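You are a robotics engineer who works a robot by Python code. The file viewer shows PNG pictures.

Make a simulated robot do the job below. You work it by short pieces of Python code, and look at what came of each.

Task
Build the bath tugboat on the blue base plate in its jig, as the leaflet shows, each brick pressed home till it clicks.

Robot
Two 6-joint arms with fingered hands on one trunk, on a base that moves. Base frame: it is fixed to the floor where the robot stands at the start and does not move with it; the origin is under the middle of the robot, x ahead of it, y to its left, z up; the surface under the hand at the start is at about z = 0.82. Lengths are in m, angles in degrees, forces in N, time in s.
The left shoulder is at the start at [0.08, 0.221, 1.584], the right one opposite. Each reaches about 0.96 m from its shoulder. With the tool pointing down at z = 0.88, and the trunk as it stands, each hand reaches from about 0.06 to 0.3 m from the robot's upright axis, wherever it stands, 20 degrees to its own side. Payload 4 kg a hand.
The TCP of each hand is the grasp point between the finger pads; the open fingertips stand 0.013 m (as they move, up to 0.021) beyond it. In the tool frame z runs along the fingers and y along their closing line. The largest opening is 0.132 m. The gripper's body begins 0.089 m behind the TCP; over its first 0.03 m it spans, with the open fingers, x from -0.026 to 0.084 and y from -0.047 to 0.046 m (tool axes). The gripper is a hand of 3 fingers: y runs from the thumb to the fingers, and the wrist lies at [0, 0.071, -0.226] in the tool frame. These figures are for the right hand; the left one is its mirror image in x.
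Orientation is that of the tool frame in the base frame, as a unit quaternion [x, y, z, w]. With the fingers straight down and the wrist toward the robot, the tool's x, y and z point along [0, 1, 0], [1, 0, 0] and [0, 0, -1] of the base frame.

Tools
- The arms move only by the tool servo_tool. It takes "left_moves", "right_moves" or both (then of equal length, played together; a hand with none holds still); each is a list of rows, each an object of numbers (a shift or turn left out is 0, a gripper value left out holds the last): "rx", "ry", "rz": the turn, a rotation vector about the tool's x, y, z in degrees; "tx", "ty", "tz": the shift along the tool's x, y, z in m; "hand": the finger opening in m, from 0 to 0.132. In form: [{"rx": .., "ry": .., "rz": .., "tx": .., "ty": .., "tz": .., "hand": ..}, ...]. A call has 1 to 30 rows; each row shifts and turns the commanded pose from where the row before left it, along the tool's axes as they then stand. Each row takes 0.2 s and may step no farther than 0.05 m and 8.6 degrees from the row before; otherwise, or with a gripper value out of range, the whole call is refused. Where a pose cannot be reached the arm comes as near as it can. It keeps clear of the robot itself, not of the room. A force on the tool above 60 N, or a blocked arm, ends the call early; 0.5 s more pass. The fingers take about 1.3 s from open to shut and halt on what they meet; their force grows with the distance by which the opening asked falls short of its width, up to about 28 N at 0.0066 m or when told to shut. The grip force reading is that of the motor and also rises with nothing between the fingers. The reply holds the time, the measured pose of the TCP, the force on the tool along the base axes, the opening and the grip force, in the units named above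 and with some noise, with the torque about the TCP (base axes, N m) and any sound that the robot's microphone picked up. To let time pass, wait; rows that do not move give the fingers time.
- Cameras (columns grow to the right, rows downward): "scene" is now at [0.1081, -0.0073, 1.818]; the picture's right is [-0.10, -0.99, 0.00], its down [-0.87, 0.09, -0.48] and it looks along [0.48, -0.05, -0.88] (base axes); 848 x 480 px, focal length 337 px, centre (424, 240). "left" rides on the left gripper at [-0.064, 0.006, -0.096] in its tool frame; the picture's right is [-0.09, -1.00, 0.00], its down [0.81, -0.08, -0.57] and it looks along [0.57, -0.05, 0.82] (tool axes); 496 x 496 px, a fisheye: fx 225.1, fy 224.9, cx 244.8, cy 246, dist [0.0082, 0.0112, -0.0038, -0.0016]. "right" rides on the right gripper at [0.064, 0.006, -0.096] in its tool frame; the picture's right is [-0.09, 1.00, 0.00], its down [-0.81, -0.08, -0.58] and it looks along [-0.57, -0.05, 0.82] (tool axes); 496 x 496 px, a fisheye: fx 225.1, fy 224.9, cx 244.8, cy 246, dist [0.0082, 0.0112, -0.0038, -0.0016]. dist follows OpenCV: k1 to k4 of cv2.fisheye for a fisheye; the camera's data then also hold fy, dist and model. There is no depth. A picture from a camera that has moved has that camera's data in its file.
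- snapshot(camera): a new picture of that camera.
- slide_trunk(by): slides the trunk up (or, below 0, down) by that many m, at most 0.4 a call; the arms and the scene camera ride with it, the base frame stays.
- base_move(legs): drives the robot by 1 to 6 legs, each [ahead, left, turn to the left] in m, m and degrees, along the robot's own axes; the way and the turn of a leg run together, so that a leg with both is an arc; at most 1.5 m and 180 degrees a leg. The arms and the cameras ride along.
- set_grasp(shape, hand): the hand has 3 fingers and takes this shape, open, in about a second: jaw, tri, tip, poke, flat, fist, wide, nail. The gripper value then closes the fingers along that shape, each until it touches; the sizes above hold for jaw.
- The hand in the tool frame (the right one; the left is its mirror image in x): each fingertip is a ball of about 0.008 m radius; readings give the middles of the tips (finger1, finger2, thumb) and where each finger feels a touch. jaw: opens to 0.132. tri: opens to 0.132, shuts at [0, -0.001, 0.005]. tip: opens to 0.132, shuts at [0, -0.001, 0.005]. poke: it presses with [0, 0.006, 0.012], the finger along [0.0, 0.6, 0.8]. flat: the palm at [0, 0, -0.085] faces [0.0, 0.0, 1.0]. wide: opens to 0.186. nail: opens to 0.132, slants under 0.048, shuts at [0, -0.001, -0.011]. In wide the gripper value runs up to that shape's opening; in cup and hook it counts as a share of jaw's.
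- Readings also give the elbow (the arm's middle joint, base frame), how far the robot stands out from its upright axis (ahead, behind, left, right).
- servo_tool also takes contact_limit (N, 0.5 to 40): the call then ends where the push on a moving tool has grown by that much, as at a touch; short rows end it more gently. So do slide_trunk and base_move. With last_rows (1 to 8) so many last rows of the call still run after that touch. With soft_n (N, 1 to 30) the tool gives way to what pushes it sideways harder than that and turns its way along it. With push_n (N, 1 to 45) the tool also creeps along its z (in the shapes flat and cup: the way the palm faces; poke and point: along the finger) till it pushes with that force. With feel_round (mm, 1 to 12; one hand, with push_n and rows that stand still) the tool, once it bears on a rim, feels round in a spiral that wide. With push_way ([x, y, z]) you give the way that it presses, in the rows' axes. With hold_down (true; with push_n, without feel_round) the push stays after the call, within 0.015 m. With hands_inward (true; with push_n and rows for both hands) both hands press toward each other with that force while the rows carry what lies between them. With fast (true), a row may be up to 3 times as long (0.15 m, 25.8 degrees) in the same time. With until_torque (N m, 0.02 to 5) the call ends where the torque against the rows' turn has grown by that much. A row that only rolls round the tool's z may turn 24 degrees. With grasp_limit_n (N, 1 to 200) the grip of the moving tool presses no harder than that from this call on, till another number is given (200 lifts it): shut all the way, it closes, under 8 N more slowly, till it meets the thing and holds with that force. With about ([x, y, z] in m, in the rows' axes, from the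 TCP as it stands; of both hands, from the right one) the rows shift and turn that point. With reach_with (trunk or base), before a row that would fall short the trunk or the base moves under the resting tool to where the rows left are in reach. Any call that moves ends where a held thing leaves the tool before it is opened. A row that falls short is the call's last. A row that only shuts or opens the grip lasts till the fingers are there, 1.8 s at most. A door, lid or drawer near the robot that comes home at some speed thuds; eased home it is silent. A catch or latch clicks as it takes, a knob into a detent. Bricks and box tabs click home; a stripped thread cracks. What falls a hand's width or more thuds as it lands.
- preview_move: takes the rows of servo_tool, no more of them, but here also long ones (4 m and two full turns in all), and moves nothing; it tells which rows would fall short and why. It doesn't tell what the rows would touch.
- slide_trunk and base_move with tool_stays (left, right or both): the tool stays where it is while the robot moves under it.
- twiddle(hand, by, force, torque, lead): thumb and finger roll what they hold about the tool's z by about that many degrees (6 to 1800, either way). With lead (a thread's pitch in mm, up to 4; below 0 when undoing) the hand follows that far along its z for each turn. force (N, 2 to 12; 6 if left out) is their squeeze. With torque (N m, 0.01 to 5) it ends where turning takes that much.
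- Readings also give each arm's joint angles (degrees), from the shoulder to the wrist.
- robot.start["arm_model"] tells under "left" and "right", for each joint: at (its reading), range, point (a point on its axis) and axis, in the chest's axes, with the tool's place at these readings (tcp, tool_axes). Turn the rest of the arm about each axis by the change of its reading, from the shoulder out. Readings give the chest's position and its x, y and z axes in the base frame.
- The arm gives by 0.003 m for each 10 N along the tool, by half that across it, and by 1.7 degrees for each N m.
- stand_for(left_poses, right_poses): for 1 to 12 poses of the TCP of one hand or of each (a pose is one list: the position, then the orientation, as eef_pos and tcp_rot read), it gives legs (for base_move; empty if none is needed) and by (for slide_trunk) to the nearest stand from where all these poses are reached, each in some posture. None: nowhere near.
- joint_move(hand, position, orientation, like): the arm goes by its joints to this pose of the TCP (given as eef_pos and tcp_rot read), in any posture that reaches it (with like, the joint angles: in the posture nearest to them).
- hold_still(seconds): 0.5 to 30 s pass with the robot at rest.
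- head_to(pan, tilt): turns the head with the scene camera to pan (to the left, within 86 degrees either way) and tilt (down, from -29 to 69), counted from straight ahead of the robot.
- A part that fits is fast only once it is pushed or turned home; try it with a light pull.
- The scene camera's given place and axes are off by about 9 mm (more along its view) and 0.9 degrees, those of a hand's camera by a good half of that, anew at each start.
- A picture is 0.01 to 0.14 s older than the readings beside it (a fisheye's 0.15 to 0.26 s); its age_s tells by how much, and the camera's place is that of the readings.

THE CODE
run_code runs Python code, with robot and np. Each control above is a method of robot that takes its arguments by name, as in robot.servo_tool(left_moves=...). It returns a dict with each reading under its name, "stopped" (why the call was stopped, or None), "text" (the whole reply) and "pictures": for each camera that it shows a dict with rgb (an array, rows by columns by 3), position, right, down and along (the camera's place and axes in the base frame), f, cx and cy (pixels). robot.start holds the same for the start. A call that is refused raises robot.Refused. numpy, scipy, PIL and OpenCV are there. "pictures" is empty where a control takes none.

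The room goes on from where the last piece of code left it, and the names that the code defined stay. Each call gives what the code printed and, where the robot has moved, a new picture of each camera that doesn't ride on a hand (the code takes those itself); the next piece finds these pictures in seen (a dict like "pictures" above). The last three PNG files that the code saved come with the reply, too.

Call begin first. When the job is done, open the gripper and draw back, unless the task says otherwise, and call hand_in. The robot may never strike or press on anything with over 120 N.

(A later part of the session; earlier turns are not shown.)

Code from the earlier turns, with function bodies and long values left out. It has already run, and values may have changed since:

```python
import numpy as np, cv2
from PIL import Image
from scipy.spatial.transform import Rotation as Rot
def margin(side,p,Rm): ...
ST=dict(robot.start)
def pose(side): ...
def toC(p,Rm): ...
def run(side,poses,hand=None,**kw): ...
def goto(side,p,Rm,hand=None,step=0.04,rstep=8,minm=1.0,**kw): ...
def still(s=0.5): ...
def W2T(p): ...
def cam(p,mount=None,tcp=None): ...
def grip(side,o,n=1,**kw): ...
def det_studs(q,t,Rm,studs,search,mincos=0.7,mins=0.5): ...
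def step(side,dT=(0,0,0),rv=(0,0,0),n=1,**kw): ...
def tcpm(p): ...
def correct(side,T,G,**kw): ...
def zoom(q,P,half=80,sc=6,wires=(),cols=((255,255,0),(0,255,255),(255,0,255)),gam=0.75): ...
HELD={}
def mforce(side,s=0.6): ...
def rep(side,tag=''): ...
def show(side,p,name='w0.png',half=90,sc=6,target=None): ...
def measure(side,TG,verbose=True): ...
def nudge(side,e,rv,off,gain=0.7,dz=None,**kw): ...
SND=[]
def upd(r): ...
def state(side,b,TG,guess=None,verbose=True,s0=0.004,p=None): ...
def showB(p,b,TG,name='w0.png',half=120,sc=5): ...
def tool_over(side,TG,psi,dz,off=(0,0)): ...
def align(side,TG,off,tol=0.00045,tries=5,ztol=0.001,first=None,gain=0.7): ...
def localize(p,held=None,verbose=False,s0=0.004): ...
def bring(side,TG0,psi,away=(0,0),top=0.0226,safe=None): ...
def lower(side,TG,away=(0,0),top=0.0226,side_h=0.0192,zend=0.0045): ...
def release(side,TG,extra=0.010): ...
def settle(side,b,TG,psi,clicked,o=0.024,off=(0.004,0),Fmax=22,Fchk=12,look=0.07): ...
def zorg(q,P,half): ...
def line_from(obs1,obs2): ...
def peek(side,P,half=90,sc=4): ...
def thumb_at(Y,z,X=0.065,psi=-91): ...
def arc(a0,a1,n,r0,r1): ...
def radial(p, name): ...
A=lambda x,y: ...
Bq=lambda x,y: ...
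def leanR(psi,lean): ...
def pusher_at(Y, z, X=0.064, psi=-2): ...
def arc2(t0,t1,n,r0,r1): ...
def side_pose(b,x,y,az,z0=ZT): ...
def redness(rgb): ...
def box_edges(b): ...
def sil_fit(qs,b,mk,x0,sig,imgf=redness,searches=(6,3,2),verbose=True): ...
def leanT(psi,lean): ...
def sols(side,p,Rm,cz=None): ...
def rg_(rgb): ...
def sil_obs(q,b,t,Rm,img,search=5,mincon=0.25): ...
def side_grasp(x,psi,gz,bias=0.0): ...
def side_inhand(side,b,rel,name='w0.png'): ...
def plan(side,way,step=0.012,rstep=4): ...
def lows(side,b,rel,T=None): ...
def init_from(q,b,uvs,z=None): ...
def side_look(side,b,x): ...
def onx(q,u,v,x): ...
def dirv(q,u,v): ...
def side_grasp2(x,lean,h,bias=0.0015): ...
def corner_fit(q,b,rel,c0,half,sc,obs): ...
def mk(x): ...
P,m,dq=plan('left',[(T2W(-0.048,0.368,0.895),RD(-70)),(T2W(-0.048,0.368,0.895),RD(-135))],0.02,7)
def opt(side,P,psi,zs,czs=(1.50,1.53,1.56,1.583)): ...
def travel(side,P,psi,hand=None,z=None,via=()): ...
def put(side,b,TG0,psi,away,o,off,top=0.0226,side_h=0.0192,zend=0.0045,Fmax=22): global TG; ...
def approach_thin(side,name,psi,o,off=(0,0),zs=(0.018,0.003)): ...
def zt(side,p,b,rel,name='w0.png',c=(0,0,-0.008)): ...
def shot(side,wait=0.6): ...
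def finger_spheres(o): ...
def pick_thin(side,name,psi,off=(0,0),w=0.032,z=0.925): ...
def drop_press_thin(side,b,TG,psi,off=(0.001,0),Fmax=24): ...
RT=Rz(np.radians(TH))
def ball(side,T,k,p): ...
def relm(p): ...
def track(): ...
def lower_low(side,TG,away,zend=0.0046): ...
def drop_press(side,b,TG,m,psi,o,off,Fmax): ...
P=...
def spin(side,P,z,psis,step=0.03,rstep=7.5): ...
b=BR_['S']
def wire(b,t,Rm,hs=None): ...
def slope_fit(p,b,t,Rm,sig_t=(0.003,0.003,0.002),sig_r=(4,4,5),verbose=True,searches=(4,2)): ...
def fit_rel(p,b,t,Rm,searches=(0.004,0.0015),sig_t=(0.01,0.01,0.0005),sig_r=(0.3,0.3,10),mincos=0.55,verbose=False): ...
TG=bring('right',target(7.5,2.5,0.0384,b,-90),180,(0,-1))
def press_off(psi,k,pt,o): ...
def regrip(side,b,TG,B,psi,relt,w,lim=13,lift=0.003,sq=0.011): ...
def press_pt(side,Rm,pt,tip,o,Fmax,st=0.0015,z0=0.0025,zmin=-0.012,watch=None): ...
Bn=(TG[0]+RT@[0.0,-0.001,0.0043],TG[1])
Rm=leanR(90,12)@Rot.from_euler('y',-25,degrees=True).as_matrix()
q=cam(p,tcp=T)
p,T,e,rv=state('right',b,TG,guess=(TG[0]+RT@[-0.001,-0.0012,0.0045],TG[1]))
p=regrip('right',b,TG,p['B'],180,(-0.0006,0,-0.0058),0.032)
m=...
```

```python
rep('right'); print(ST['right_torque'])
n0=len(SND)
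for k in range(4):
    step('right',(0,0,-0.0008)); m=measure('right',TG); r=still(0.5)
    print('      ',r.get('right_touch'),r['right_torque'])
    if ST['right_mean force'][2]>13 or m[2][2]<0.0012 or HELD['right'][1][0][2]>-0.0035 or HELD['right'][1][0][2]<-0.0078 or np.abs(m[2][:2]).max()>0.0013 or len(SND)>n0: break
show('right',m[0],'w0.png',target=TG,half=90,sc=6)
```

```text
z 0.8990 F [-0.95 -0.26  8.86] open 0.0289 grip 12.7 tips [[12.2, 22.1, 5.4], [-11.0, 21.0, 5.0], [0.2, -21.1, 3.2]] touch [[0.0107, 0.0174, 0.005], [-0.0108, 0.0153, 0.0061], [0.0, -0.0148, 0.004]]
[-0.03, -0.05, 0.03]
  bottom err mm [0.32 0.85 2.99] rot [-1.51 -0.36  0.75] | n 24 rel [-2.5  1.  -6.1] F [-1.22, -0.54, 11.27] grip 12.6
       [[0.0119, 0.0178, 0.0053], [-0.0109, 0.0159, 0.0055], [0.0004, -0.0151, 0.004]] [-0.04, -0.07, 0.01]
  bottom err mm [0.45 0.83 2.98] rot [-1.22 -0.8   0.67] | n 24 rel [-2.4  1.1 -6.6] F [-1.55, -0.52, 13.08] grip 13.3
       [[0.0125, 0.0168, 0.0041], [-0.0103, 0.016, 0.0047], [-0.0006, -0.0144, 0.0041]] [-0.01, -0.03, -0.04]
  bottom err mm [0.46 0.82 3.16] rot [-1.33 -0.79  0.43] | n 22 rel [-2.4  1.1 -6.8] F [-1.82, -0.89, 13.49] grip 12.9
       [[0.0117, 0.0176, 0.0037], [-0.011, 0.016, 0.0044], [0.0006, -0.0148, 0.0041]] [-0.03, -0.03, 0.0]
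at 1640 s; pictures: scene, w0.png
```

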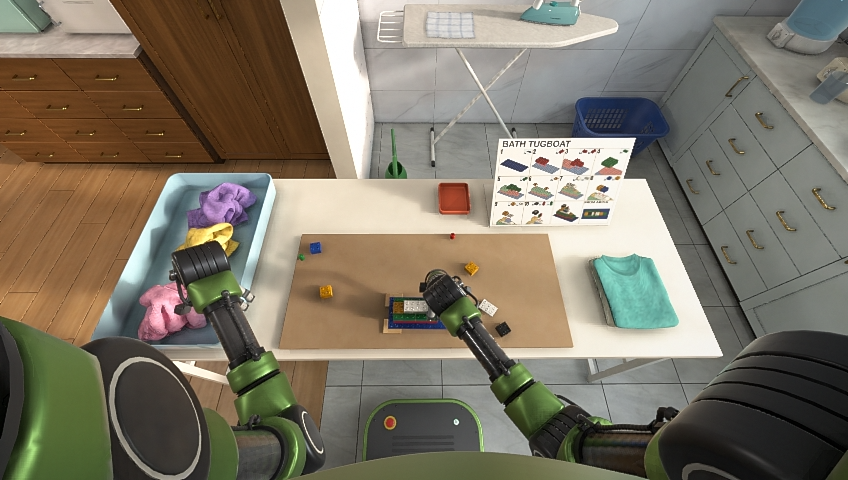

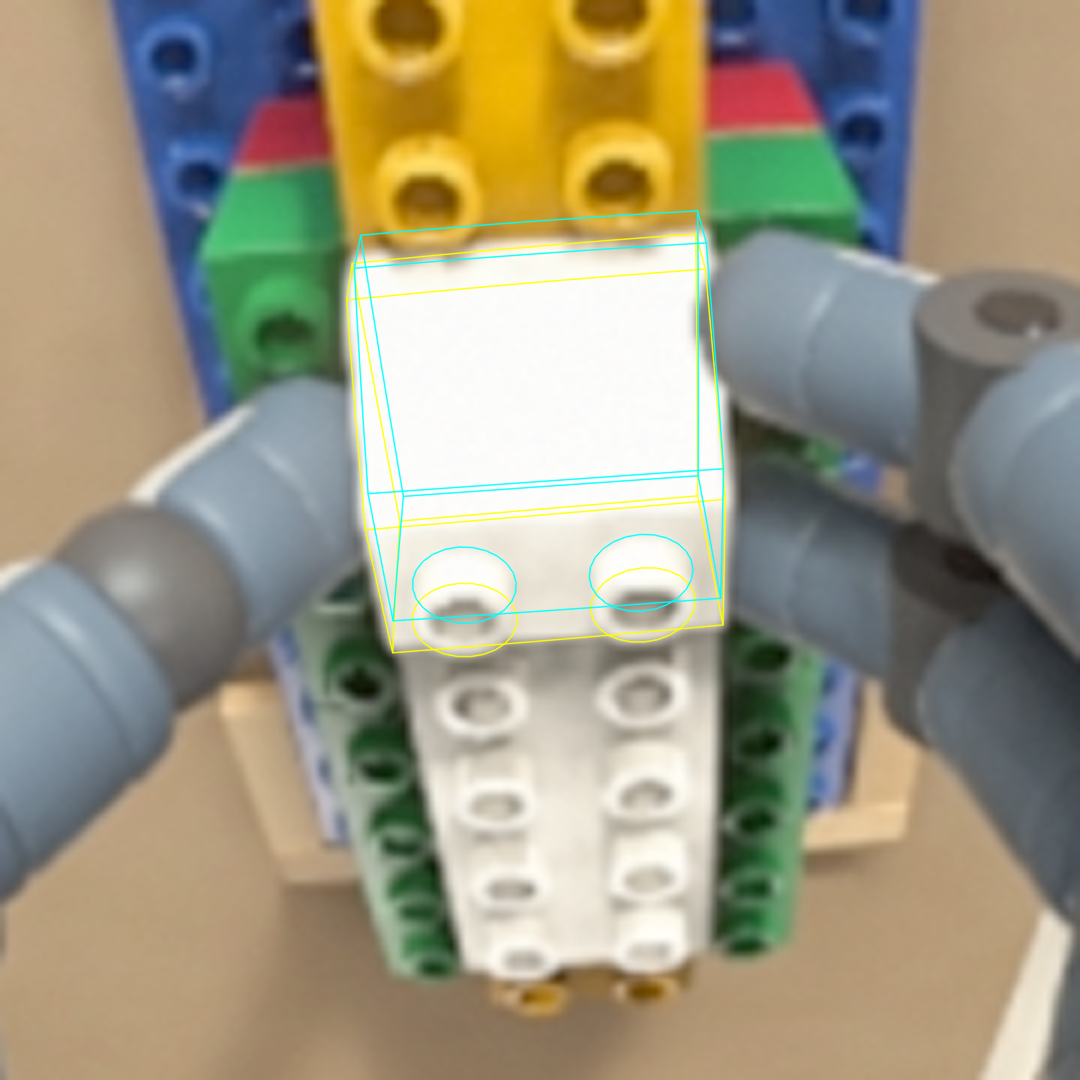

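```python
step('right',(0,0,0.003),n=3); m=measure('right',TG)
ck,p,e,rv=release('right',TG); print(ck); showB(p,b,TG,half=90,sc=6); state('right',b,TG,guess=p['B'])
def studs_only(p,b,z):
    T=p['loc']; q=cam(p,tcp=T); D=det_studs(q,TG[0]+[0,0,z],TG[1],b['studs'],0.003,0.55,0.4)
    d=(RT.T@TG[1]@np.c_[D[:,5:7],np.zeros(len(D))].T).T; print('  studs only at z=%.1f:'%(z*1000),(d[:,:2]*1000).round(2).tolist())
studs_only(p,b,e[2])
```

```text
bottom err mm [0.43 0.74 3.31] rot [-0.96 -0.67  0.36] | n 22 rel [-2.2  0.9 -6.5] F [-1.35, 0.29, 7.49] grip 13.0
  S top err mm [-0.17  0.09  3.97] rot [-0.94 -0.13  0.69] | studs 2 res 0.24 nloc 26
False
  S top err mm [-0.12  0.2   4.2 ] rot [-1.54 -0.23  0.56] | studs 2 res 0.22 nloc 22
  studs only at z=4.0: [[-0.35, -0.19], [-0.2, -0.1]]
at 1645 s; pictures: scene, w0.png
```

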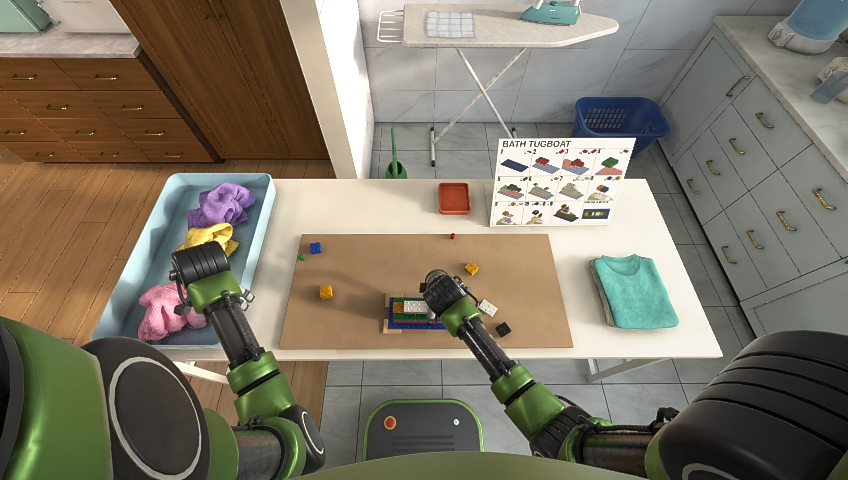

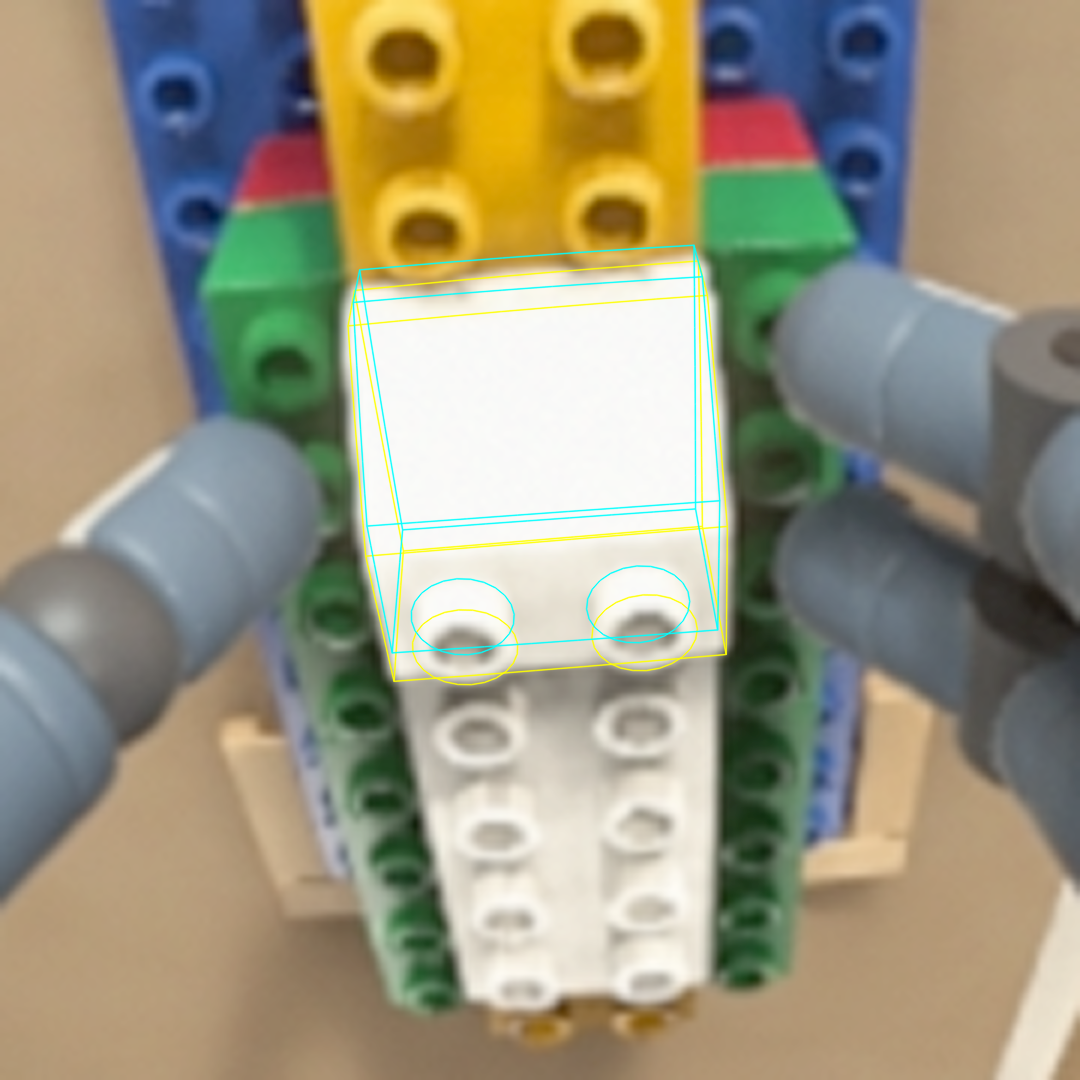

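```python
def press_pt(side,Rm,pt,tipf,o,Fmax,st=0.0012,z0=0.003,zmin=-0.014,comp=0.00008,pics=None):
    n0=len(SND); G=(pt-Rm@tipf(None),Rm)
    goto(side,G[0]+[0,0,0.012],Rm,hand=o,minm=-1)
    for k in range(5):
        p=shot(side); T=localize(p); G=(pt-Rm@tipf(p),Rm); d=RT.T@(G[0]-T[0]); print('   offset to go',(d*1000).round(1),'n',p['nloc'])
        if k and np.abs(d[:2]).max()<0.0006 or k==4: break
        correct(side,T,(G[0]+[0,0,z0],Rm),step=0.005)
    F=np.zeros(3); dz0=pose(side)[0][2]-G[0][2]+T[0][2]-pose(side)[0][2]; zs=pose(side)[0][2]
    for k in range(24):
        lat=np.where(np.abs(F[:2])>0.8,F[:2],0)*comp
        step(side,(lat[0],lat[1],-st)); F,r=mforce(side,0.5); F=RT.T@F; dz=pose(side)[0][2]-zs+dz0
        print('  dz %.1f'%(dz*1000),'F',F.round(1),'thumb',(np.array(ST[side+'_fingertips'])[2]*1000).round(1),'touch',r.get(side+'_touch'))
        if F[2]>Fmax or len(SND)>n0 or dz<zmin: break
    return len(SND)>n0
step('right',(0,0,TG[0][2]+0.03-pose('right')[0][2]),n=4)
Rm=leanR(180,2); thumbnail=lambda p:(np.array([0,-0.0145,0.004]) if p is None else p['tips'][2])+[0,-0.0015,0.011]
pt=TG[0]+RT@[-0.0005,0.001,0.004-0.0043]
ck=press_pt('right',Rm,pt,thumbnail,0.012,11); print(ck)
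p=shot('right'); T=localize(p); q=cam(p,tcp=T); Image.fromarray(zoom(q,TG[0],90,6,[wire(b,*TG)])).save('w0.png')
```

```text
offset to go [  0.7   0.5 -12.2] n 35
   offset to go [-0.2 -0.1 -3.1] n 36
  dz 2.1 F [ 0.1 -0.1  0.2] thumb [ -0.2 -14.5   4.2] touch None
  dz 1.0 F [-0.2 -0.4 -0.2] thumb [ -0.2 -14.5   4.2] touch None
  dz -1.1 F [ 0.2 -0.1  1.6] thumb [ -0.2 -14.5   4.2] touch [None, None, [0.0006, -0.0142, 0.0126]]
  dz -0.7 F [-0.3  0.2  2.9] thumb [ -0.2 -14.5   4.2] touch [None, None, [0.0016, -0.0148, 0.0138]]
  dz -1.0 F [ 0.1 -1.9  4.8] thumb [ -0.2 -14.5   4.2] touch [None, None, [0.0014, -0.0155, 0.0147]]
  dz -1.1 F [-0.2 -0.6  6.3] thumb [ -0.2 -14.5   4.2] touch [None, None, [0.0009, -0.0164, 0.0144]]
  dz -1.7 F [-0.6 -1.4  9.8] thumb [  0.6 -14.    4.6] touch [None, None, [0.0011, -0.0152, 0.0142]]
  dz -2.0 F [-1.7 -0.8 12.1] thumb [  0.6 -14.    4.6] touch [None, None, [0.0021, -0.015, 0.0139]]
False
at 1660 s; pictures: scene, w0.png
```

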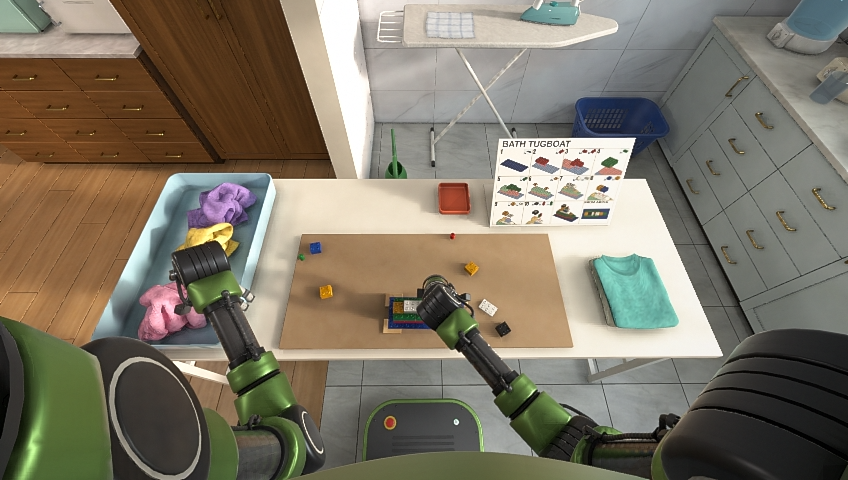

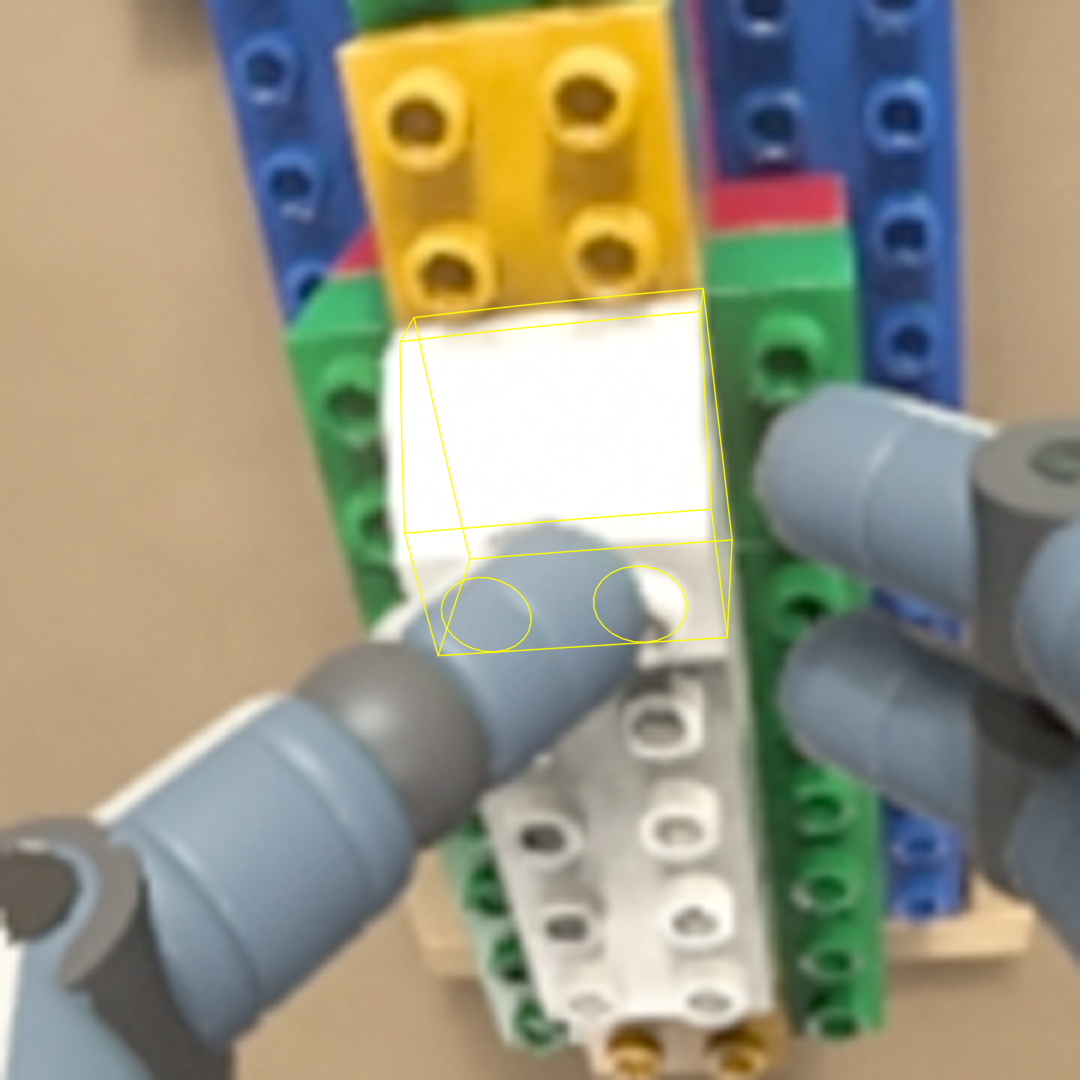

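```python
n0=len(SND); zs=pose('right')[0][2]; F=RT.T@np.array(ST['right_mean force'])
for k in range(12):
    lat=np.where(np.abs(F[:2])>0.8,F[:2],0)*0.0001
    step('right',(lat[0],lat[1],-0.0012)); F,r=mforce('right',0.5); F=RT.T@F
    print('  dz %.1f'%((pose('right')[0][2]-zs)*1000),'F',F.round(1),'thumb',(np.array(ST['right_fingertips'])[2]*1000).round(1),'touch',r.get('right_touch'))
    if F[2]>25 or len(SND)>n0: break
ck=len(SND)>n0
p=shot('right'); T=localize(p); q=cam(p,tcp=T); Image.fromarray(zoom(q,TG[0],90,6,[wire(b,*TG)])).save('w0.png')
```

```text
dz -0.1 F [-2.4 -0.7 15.2] thumb [  0.6 -14.    4.6] touch [None, None, [0.0019, -0.0147, 0.0142]]
  dz 0.7 F [-2.7 -1.6 19.6] thumb [ -0.4 -15.9   4. ] touch [None, None, [0.0016, -0.0162, 0.0142]]
  dz 0.6 F [-2.8 -2.1 21.7] thumb [ -0.1 -14.7   5.2] touch [None, None, [0.002, -0.0158, 0.0136]]
  dz 0.6 F [-3.1 -2.8 23.9] thumb [ -0.1 -14.7   5.2] touch [None, None, [0.0023, -0.0162, 0.0137]]
  dz 1.1 F [-3.6 -3.7 27.8] thumb [ -0.6 -15.    3.7] touch [None, None, [0.0018, -0.0159, 0.0148]]
at 1666 s; pictures: scene, w0.png
```

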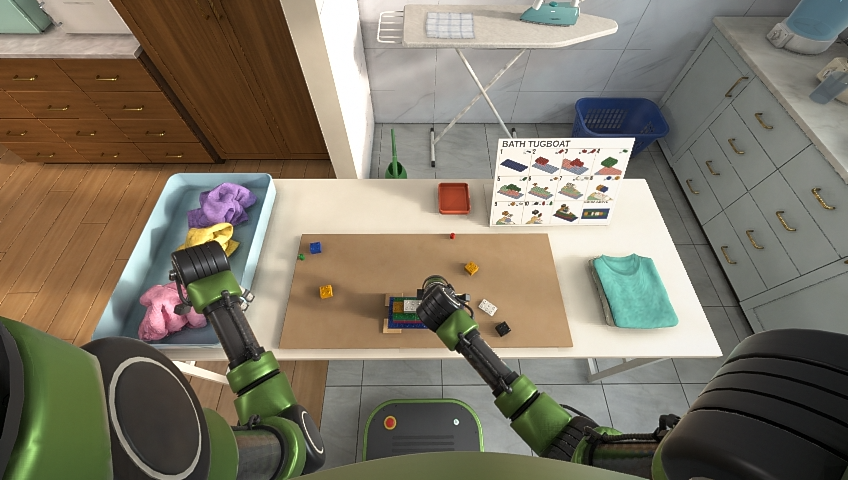

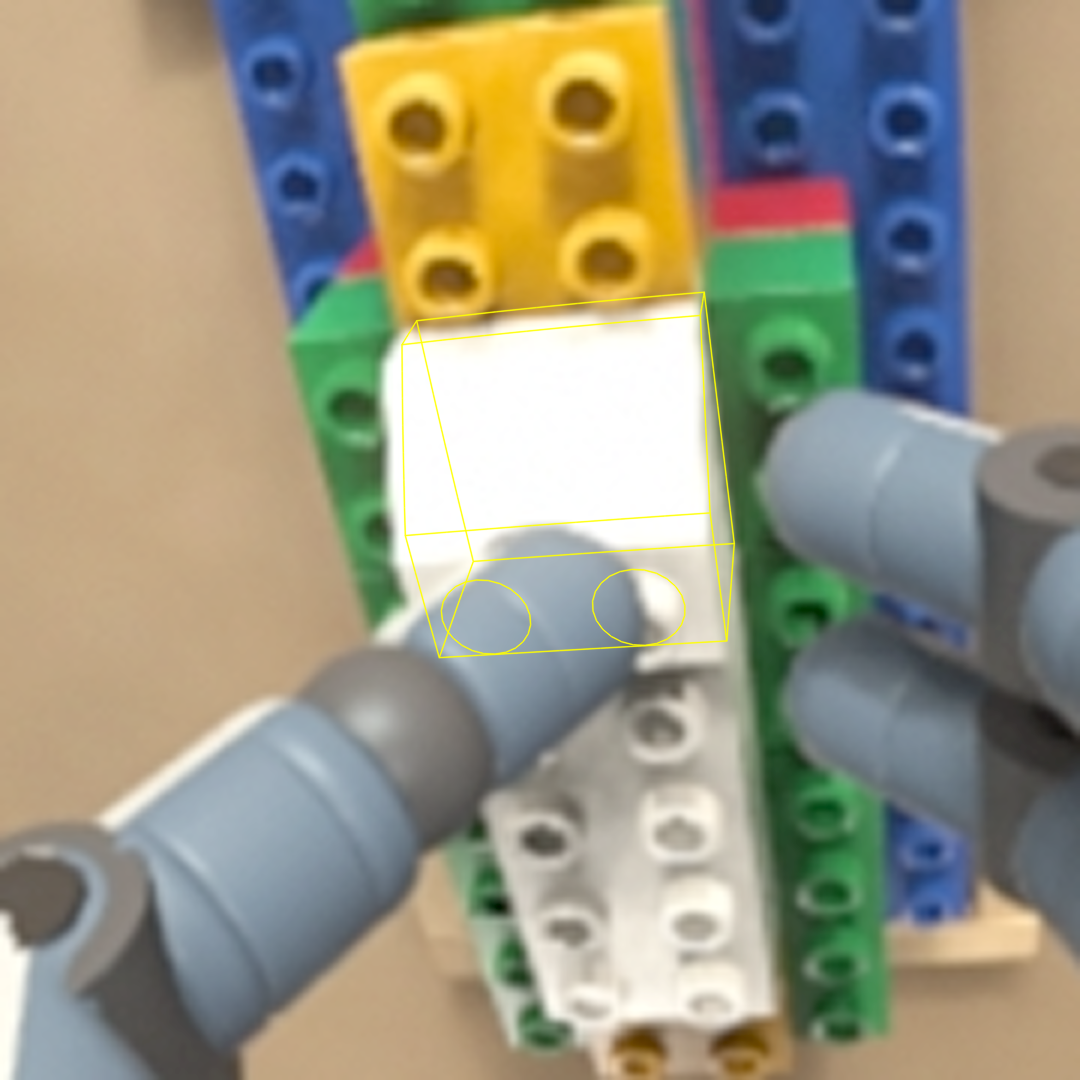

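```python
step('right',(0,0,0.010),n=5); step('right',(0,0,0.012),n=2)
goto('right',*tool_over('right',TG,180,0.03),hand=0.06); p,T,e,rv=state('right',b,TG,guess=(TG[0]+[0,0,0.004],TG[1])); Bn=p['B']; showB(p,b,TG,'w1.png',half=90,sc=6)
way=[(TG[0]+[0,0,0.05],leanR(135,6)),(TG[0]+[0,0,0.05],leanT(100,-25)),(TG[0]+RT@[0.025,0,0.036],leanT(90,-65))]
P,mm,dq=plan('right',way,0.02,7)
if mm>0 and dq<25:
    run('right',P,hand=0.08)
    p=shot('right'); q=cam(p,tcp=tcpm(p)); print(W2T(q['position'])); pS3=p
    Image.fromarray(zoom(q,TG[0]+RT@[-0.016,0,-0.012],90,6,[],gam=1.0)).save('w0.png')
```

```text
S top err mm [ 2.49 -0.45  5.97] rot [0.02 2.31 1.  ] | studs 2 res 0.25 nloc 43
Traceback (most recent call last):
  File "code162", line 4, in <module>
    P,mm,dq=plan('right',way,0.02,7)
            ~~~~^^^^^^^^^^^^^^^^^^^^
  File "code95", line 4, in plan
    ms,qs=check(side,P); qq=np.array([ST[side+'_joint angles']]+qs)
                            ~~~~~~~~^^^^^^^^^^^^^^^^^^^^^^^^^^^^^^^
ValueError: setting an array element with a sequence. The requested array has an inhomogeneous shape after 1 dimensions. The detected shape was (21,) + inhomogeneous part.
at 1670 s; pictures: scene, w1.png
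```

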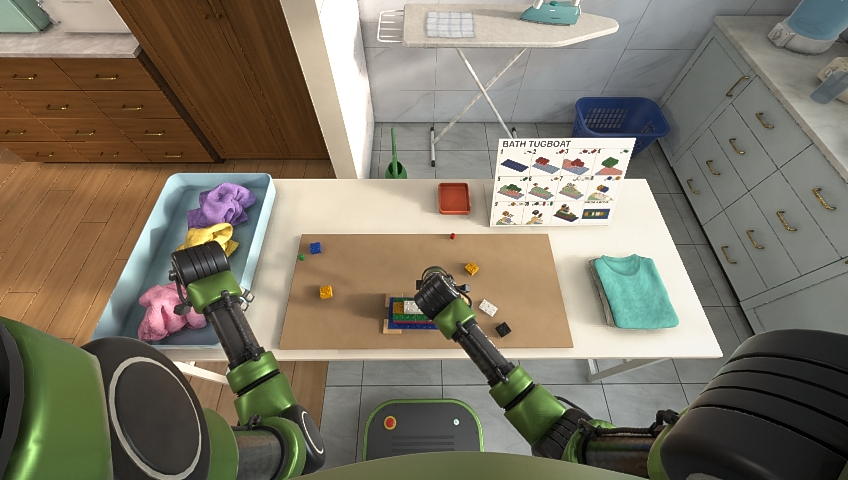

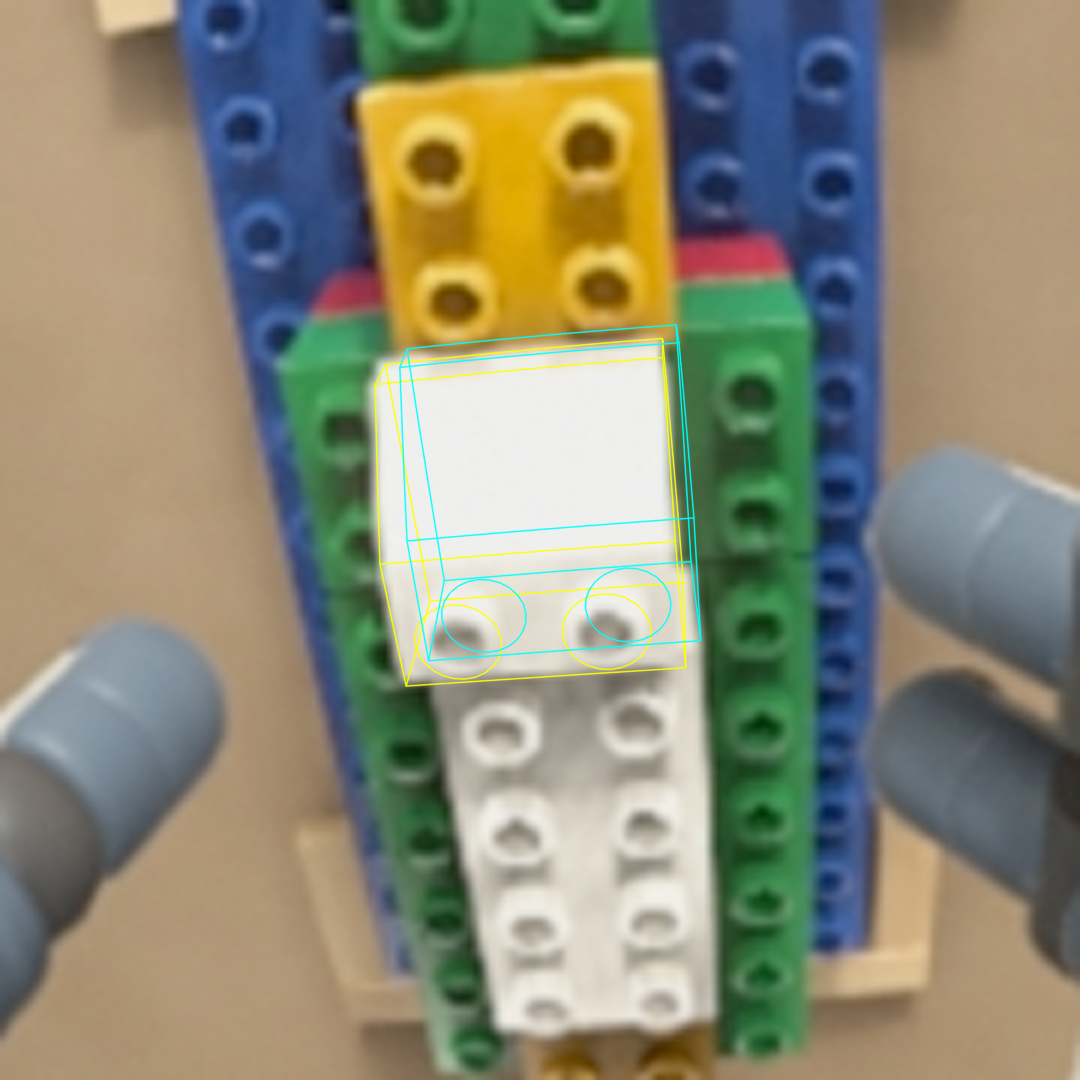

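```python
for psi in (90,110,130):
    for lean in (-25,-45,-65):
        Rm=leanT(psi,lean); print(psi,lean,(RT.T@Rm[:,2]).round(2),(RT.T@Rm[:,0]).round(2),sols('right',TG[0]+RT@[0.025,0,0.036],Rm))
```

```text
90 -25 [-0.42  0.   -0.91] [-0.91  0.    0.42] [(1, [-30.0, 28.0, 0.0, 47.0, -25.0, -114.0, -71.0]), (1, [-30.0, 28.0, 0.0, 47.0, 155.0, 114.0, 109.0])]
90 -45 [-0.71  0.   -0.71] [-0.71  0.    0.71] []
90 -65 [-0.91  0.   -0.42] [-0.42  0.    0.91] []
110 -25 [-0.4  -0.14 -0.91] [-0.85 -0.31  0.42] [(7, [-34.0, 26.0, 0.0, 51.0, -34.0, -108.0, -85.0]), (7, [-34.0, 26.0, 0.0, 51.0, 146.0, 108.0, 95.0])]
110 -45 [-0.66 -0.24 -0.71] [-0.66 -0.24  0.71] []
110 -65 [-0.85 -0.31 -0.42] [-0.4  -0.14  0.91] []
130 -25 [-0.32 -0.27 -0.91] [-0.69 -0.58  0.42] [(15, [-38.0, 21.0, 0.0, 58.0, -41.0, -100.0, -100.0]), (15, [-38.0, 21.0, 0.0, 58.0, 139.0, 100.0, 80.0])]
130 -45 [-0.54 -0.45 -0.71] [-0.54 -0.45  0.71] []
130 -65 [-0.69 -0.58 -0.42] [-0.32 -0.27  0.91] []
at 1670 s; pictures: none, as the robot has not moved
```

```python
for psi in (90,100,75):
    for lean in (25,45,65):
        Rm=leanT(psi,lean); print(psi,lean,(RT.T@Rm[:,2]).round(2),sols('right',TG[0]+RT@[0.025,0,0.036],Rm))
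way=[(TG[0]+[0,0,0.05],leanR(135,6)),(TG[0]+[0,0,0.05],leanT(100,25)),(TG[0]+RT@[0.025,0,0.036],leanT(90,62))]
P,mm,dq=plan('right',way,0.02,7)
if mm>0 and dq<25:
    run('right',P,hand=0.08)
    p=shot('right'); q=cam(p,tcp=tcpm(p)); print(W2T(q['position'])); pS3=p
    Image.fromarray(zoom(q,TG[0]+RT@[-0.016,0,-0.012],90,6,[],gam=1.0)).save('w0.png')
```

```text
90 25 [ 0.42 -0.   -0.91] [(14, [-45.0, 1.0, 0.0, 85.0, -44.0, -101.0, -38.0]), (14, [-45.0, 1.0, 0.0, 85.0, 136.0, 101.0, 142.0])]
90 45 [ 0.71 -0.   -0.71] [(20, [-52.0, -4.0, 0.0, 83.0, -55.0, -95.0, -16.0]), (8, [-52.0, -4.0, 0.0, 83.0, 125.0, 95.0, 164.0])]
90 65 [ 0.91 -0.   -0.42] [(21, [-59.0, -4.0, 0.0, 71.0, -68.0, -94.0, 9.0]), (1, [-59.0, -4.0, 0.0, 71.0, 112.0, 94.0, -171.0])]
100 25 [ 0.42  0.07 -0.91] [(22, [-44.0, -3.0, 0.0, 89.0, -46.0, -93.0, -46.0]), (22, [-44.0, -3.0, 0.0, 89.0, 134.0, 93.0, 134.0])]
100 45 [ 0.7   0.12 -0.71] [(30, [-51.0, -9.0, 0.0, 87.0, -58.0, -85.0, -22.0]), (14, [-51.0, -9.0, 0.0, 87.0, 122.0, 85.0, 158.0])]
100 65 [ 0.89  0.16 -0.42] [(32, [-57.0, -9.0, 0.0, 76.0, -72.0, -83.0, 6.0]), (-2, [-57.0, -9.0, 0.0, 76.0, 108.0, 83.0, -174.0])]
75 25 [ 0.41 -0.11 -0.91] [(5, [-45.0, 5.0, 0.0, 80.0, -39.0, -110.0, -26.0]), (5, [-45.0, 5.0, 0.0, 80.0, 141.0, 110.0, 154.0])]
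75 45 [ 0.68 -0.18 -0.71] [(9, [-53.0, 3.0, 0.0, 75.0, -50.0, -106.0, -6.0]), (-2, [-53.0, 3.0, 0.0, 75.0, 130.0, 106.0, 174.0])]
75 65 [ 0.88 -0.23 -0.42] [(9, [-59.0, 6.0, 0.0, 60.0, -60.0, -106.0, 17.0]), (9, [-59.0, 6.0, 0.0, 60.0, 120.0, 106.0, -163.0])]
rows 19 min margin 18 max dq 9 q4 min 73 end [-58.  -4.   0.  73. -66. -94.   5.]
[-0.09371756 -0.00553315  0.92379872]
at 1675 s; pictures: scene, w0.png
```

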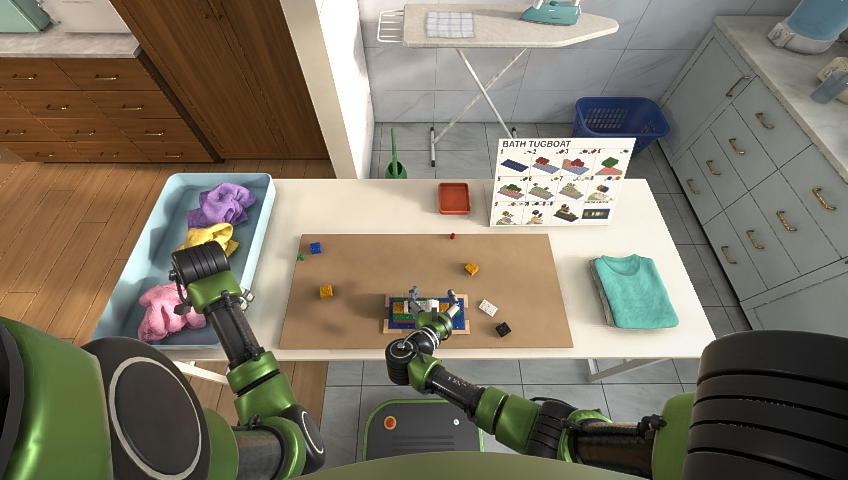

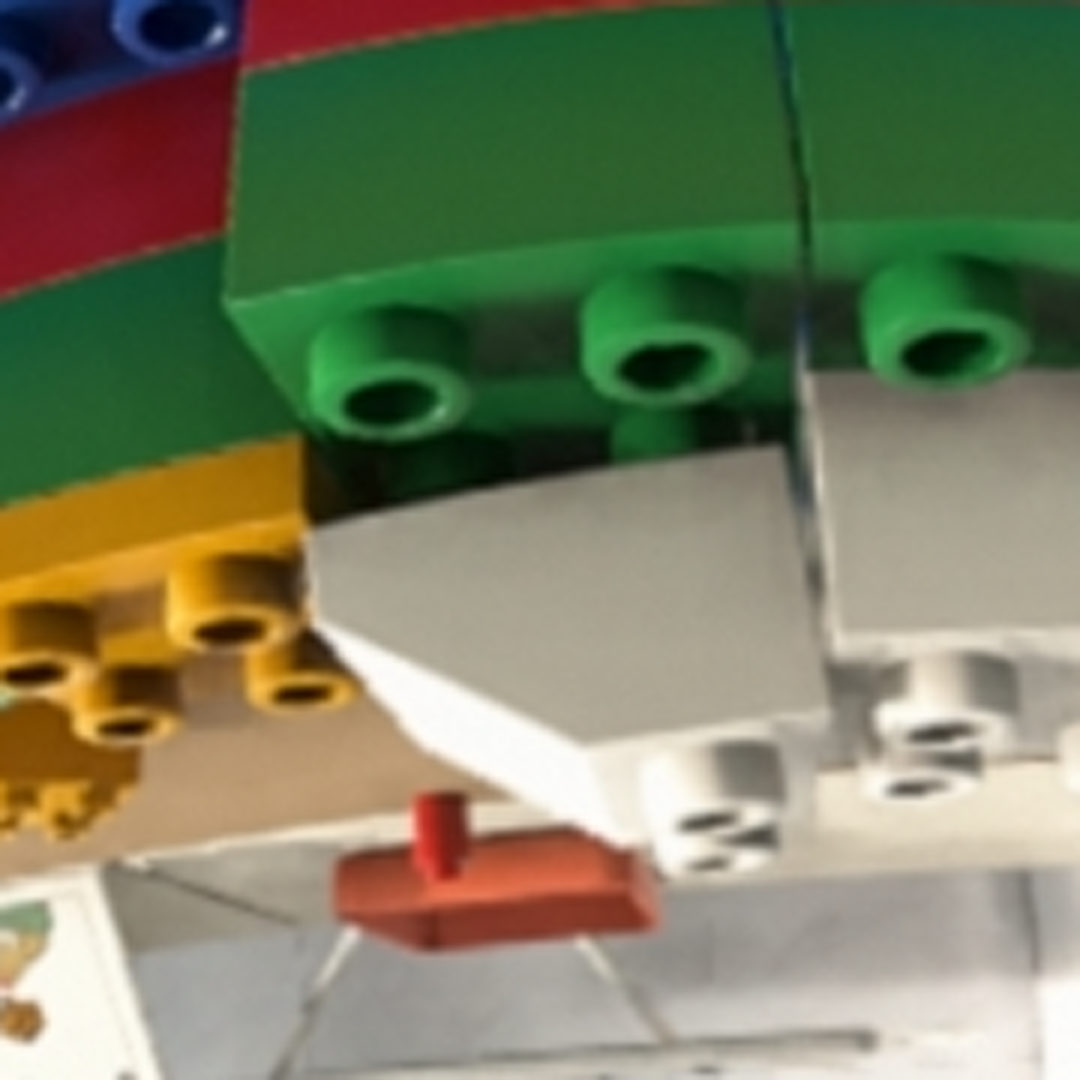

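```python
way=[(TG[0]+[0,0,0.055],leanT(100,25)),(TG[0]+[0,0,0.05],leanR(135,6)),tool_over('right',TG,180,0.03)]
P,mm,dq=plan('right',way,0.02,7); run('right',P,hand=0.042)
p,T,e,rv=state('right',b,TG,guess=(TG[0]+RT@[0.0025,0,0.0045],TG[1]))
p=regrip('right',b,TG,p['B'],180,(-0.0006,0,-0.0056),0.032); m=measure('right',TG)
m=align('right',TG,(0,0.0008,0.0075),tol=0.0005,first=m,tries=6)
nudge('right',m[2],m[3]*0,(0,0.0013,0.006),gain=1.0); m=measure('right',TG); print(m[0]['dloc'])
show('right',m[0],'w1.png',target=TG,half=70,sc=8)
```

```text
rows 19 min margin 17 max dq 9 q4 min 74 end [ -36.   -7.    0.   96.  -27.  -58. -135.]
  S top err mm [2.42 0.01 5.23] rot [-0.58  1.23  0.14] | studs 2 res 0.21 nloc 41
  S top err mm [ 2.43 -0.54  5.85] rot [0.54 2.38 1.04] | studs 2 res 0.29 nloc 38
  S top err mm [2.43 0.73 4.43] rot [-1.55  0.55 -0.64] | studs 2 res 0.29 nloc 30
   grasp err [-1.04  0.07  4.77] [-0.09, 0.11, 0.19]
  S top err mm [2.45 1.13 4.06] rot [-2.42 -0.13 -1.1 ] | studs 2 res 0.23 nloc 29
   grasp err [-0.58  0.13 -0.46] [-0.67, -0.14, 0.05]
None
held z 0.9035 F [-0.01 -0.13 -0.08] open 0.0271 grip 9.1 tips [[12.2, 23.0, 5.7], [-12.0, 22.0, 5.4], [0.0, -21.5, 3.1]] touch [[0.0104, 0.0177, 0.0064], [-0.0114, 0.0172, 0.0066], [0.0003, -0.0153, 0.0028]]
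  slope edges 65 studs 2 res 0.19 in tool mm [-1.75  1.61 -6.03] yaw 1.36 tilt(x,y) [-3.64  2.26]
  bottom err mm [ 1.81 -0.46  7.61] rot [-3.98 -2.9  -2.25] | n 30 rel [-1.8  1.7 -6.1] F [-0.11, 0.03, -0.06] grip 8.9
  bottom err mm [0.1  1.19 7.85] rot [-1.43 -1.23 -0.9 ] | n 25 rel [-1.8  1.7 -6.1] F [-0.18, 0.13, 0.01] grip 9.3
  bottom err mm [0.7  1.34 6.99] rot [-0.56  0.71 -0.47] | n 22 rel [-1.9  1.1 -5.6] F [0.01, -0.23, -0.05] grip 9.1
  bottom err mm [0.03 0.98 7.36] rot [-0.56  0.45  0.07] | n 22 rel [-2.   1.1 -5.6] F [0.17, -0.29, 0.02] grip 9.2
  bottom err mm [-0.23  1.21  6.26] rot [-0.33  0.41  0.13] | n 24 rel [-2.   1.1 -5.6] F [-0.1, 0.05, 0.1] grip 8.8
[-6.17567105e-04 -1.28871150e-04 -4.08710241e-06]
at 1695 s; pictures: scene, w1.png
```

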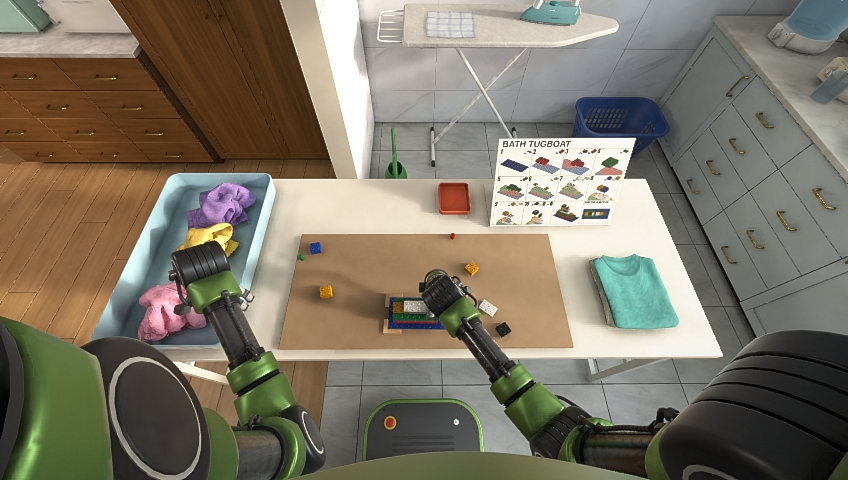

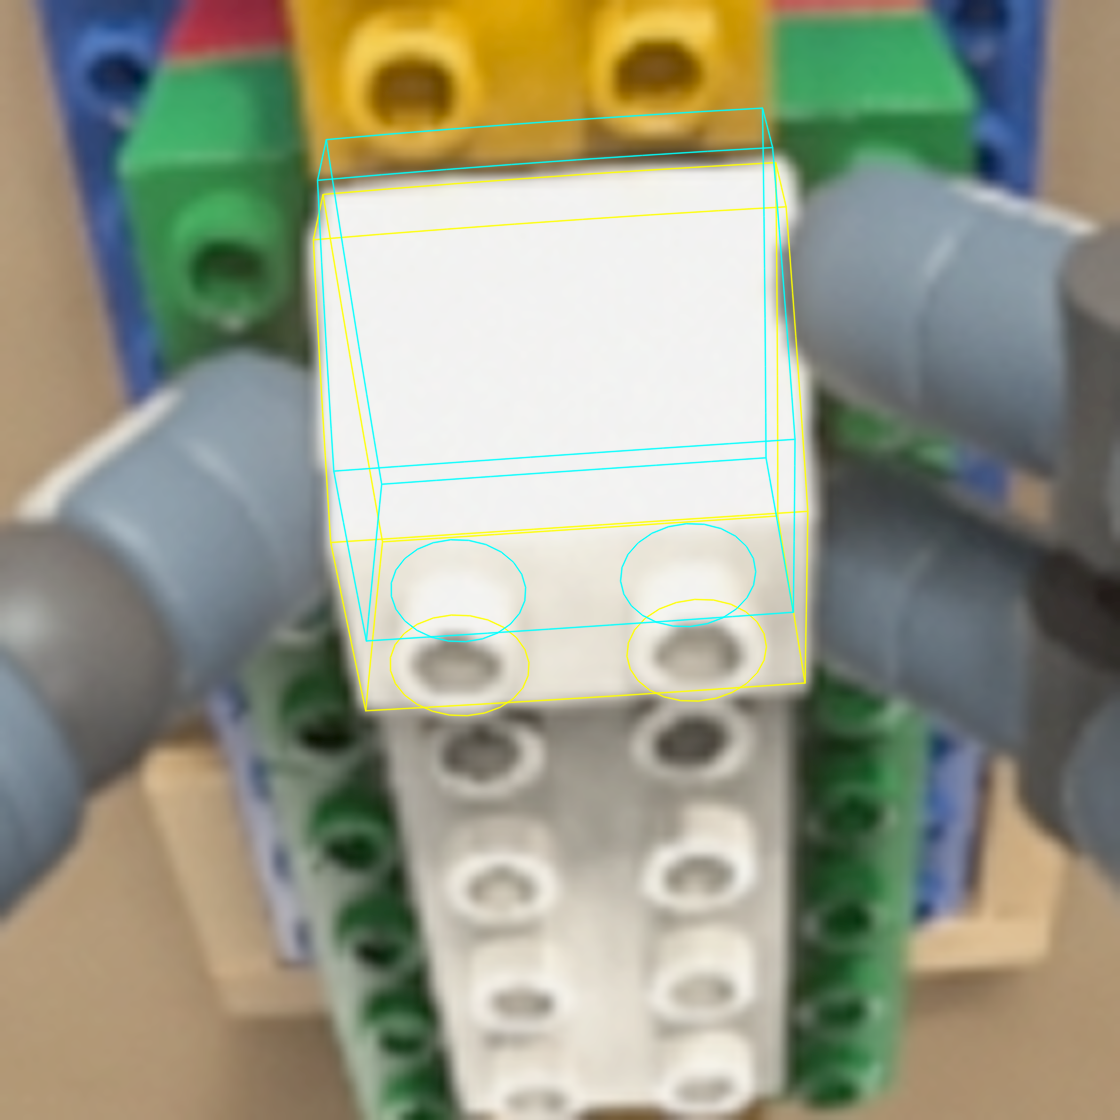

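```python
for k in range(5):
    step('right',(-m[2][0]*0.4,0.0005,0)); m=measure('right',TG); F=RT.T@np.array(ST['right_mean force']); print('     F',F.round(2),'dloc',(m[0]['dloc']*1000).round(2))
    if F[1]<-0.7 or m[2][1]>0.0024: break
show('right',m[0],'w1.png',target=TG,half=70,sc=8)
```

```text
bottom err mm [-0.13  1.29  6.17] rot [-0.22  0.39  0.12] | n 24 rel [-2.   1.1 -5.5] F [0.27, 0.32, -0.37] grip 9.2
     F [ 0.36  0.21 -0.37] dloc [-0.58 -0.06 -0.1 ]
  bottom err mm [-0.34  1.67  6.74] rot [-0.72  0.49  0.16] | n 26 rel [-1.9  1.1 -5.7] F [0.33, 0.1, -0.21] grip 9.3
     F [ 0.34 -0.01 -0.21] dloc [-0.64 -0.   -0.13]
  bottom err mm [-0.36  1.87  6.33] rot [-0.66  0.81  0.36] | n 22 rel [-1.8  1.  -5.7] F [0.09, -0.63, 0.36] grip 9.3
     F [-0.12 -0.62  0.36] dloc [-1.89  0.14  0.14]
  bottom err mm [-0.39  1.7   6.67] rot [-1.25  0.85  0.4 ] | n 22 rel [-1.9  1.  -5.7] F [0.14, -1.08, -0.18] grip 9.3
     F [-0.23 -1.07 -0.18] dloc [-1.82 -0.11  0.14]
at 1698 s; pictures: scene, w1.png
```

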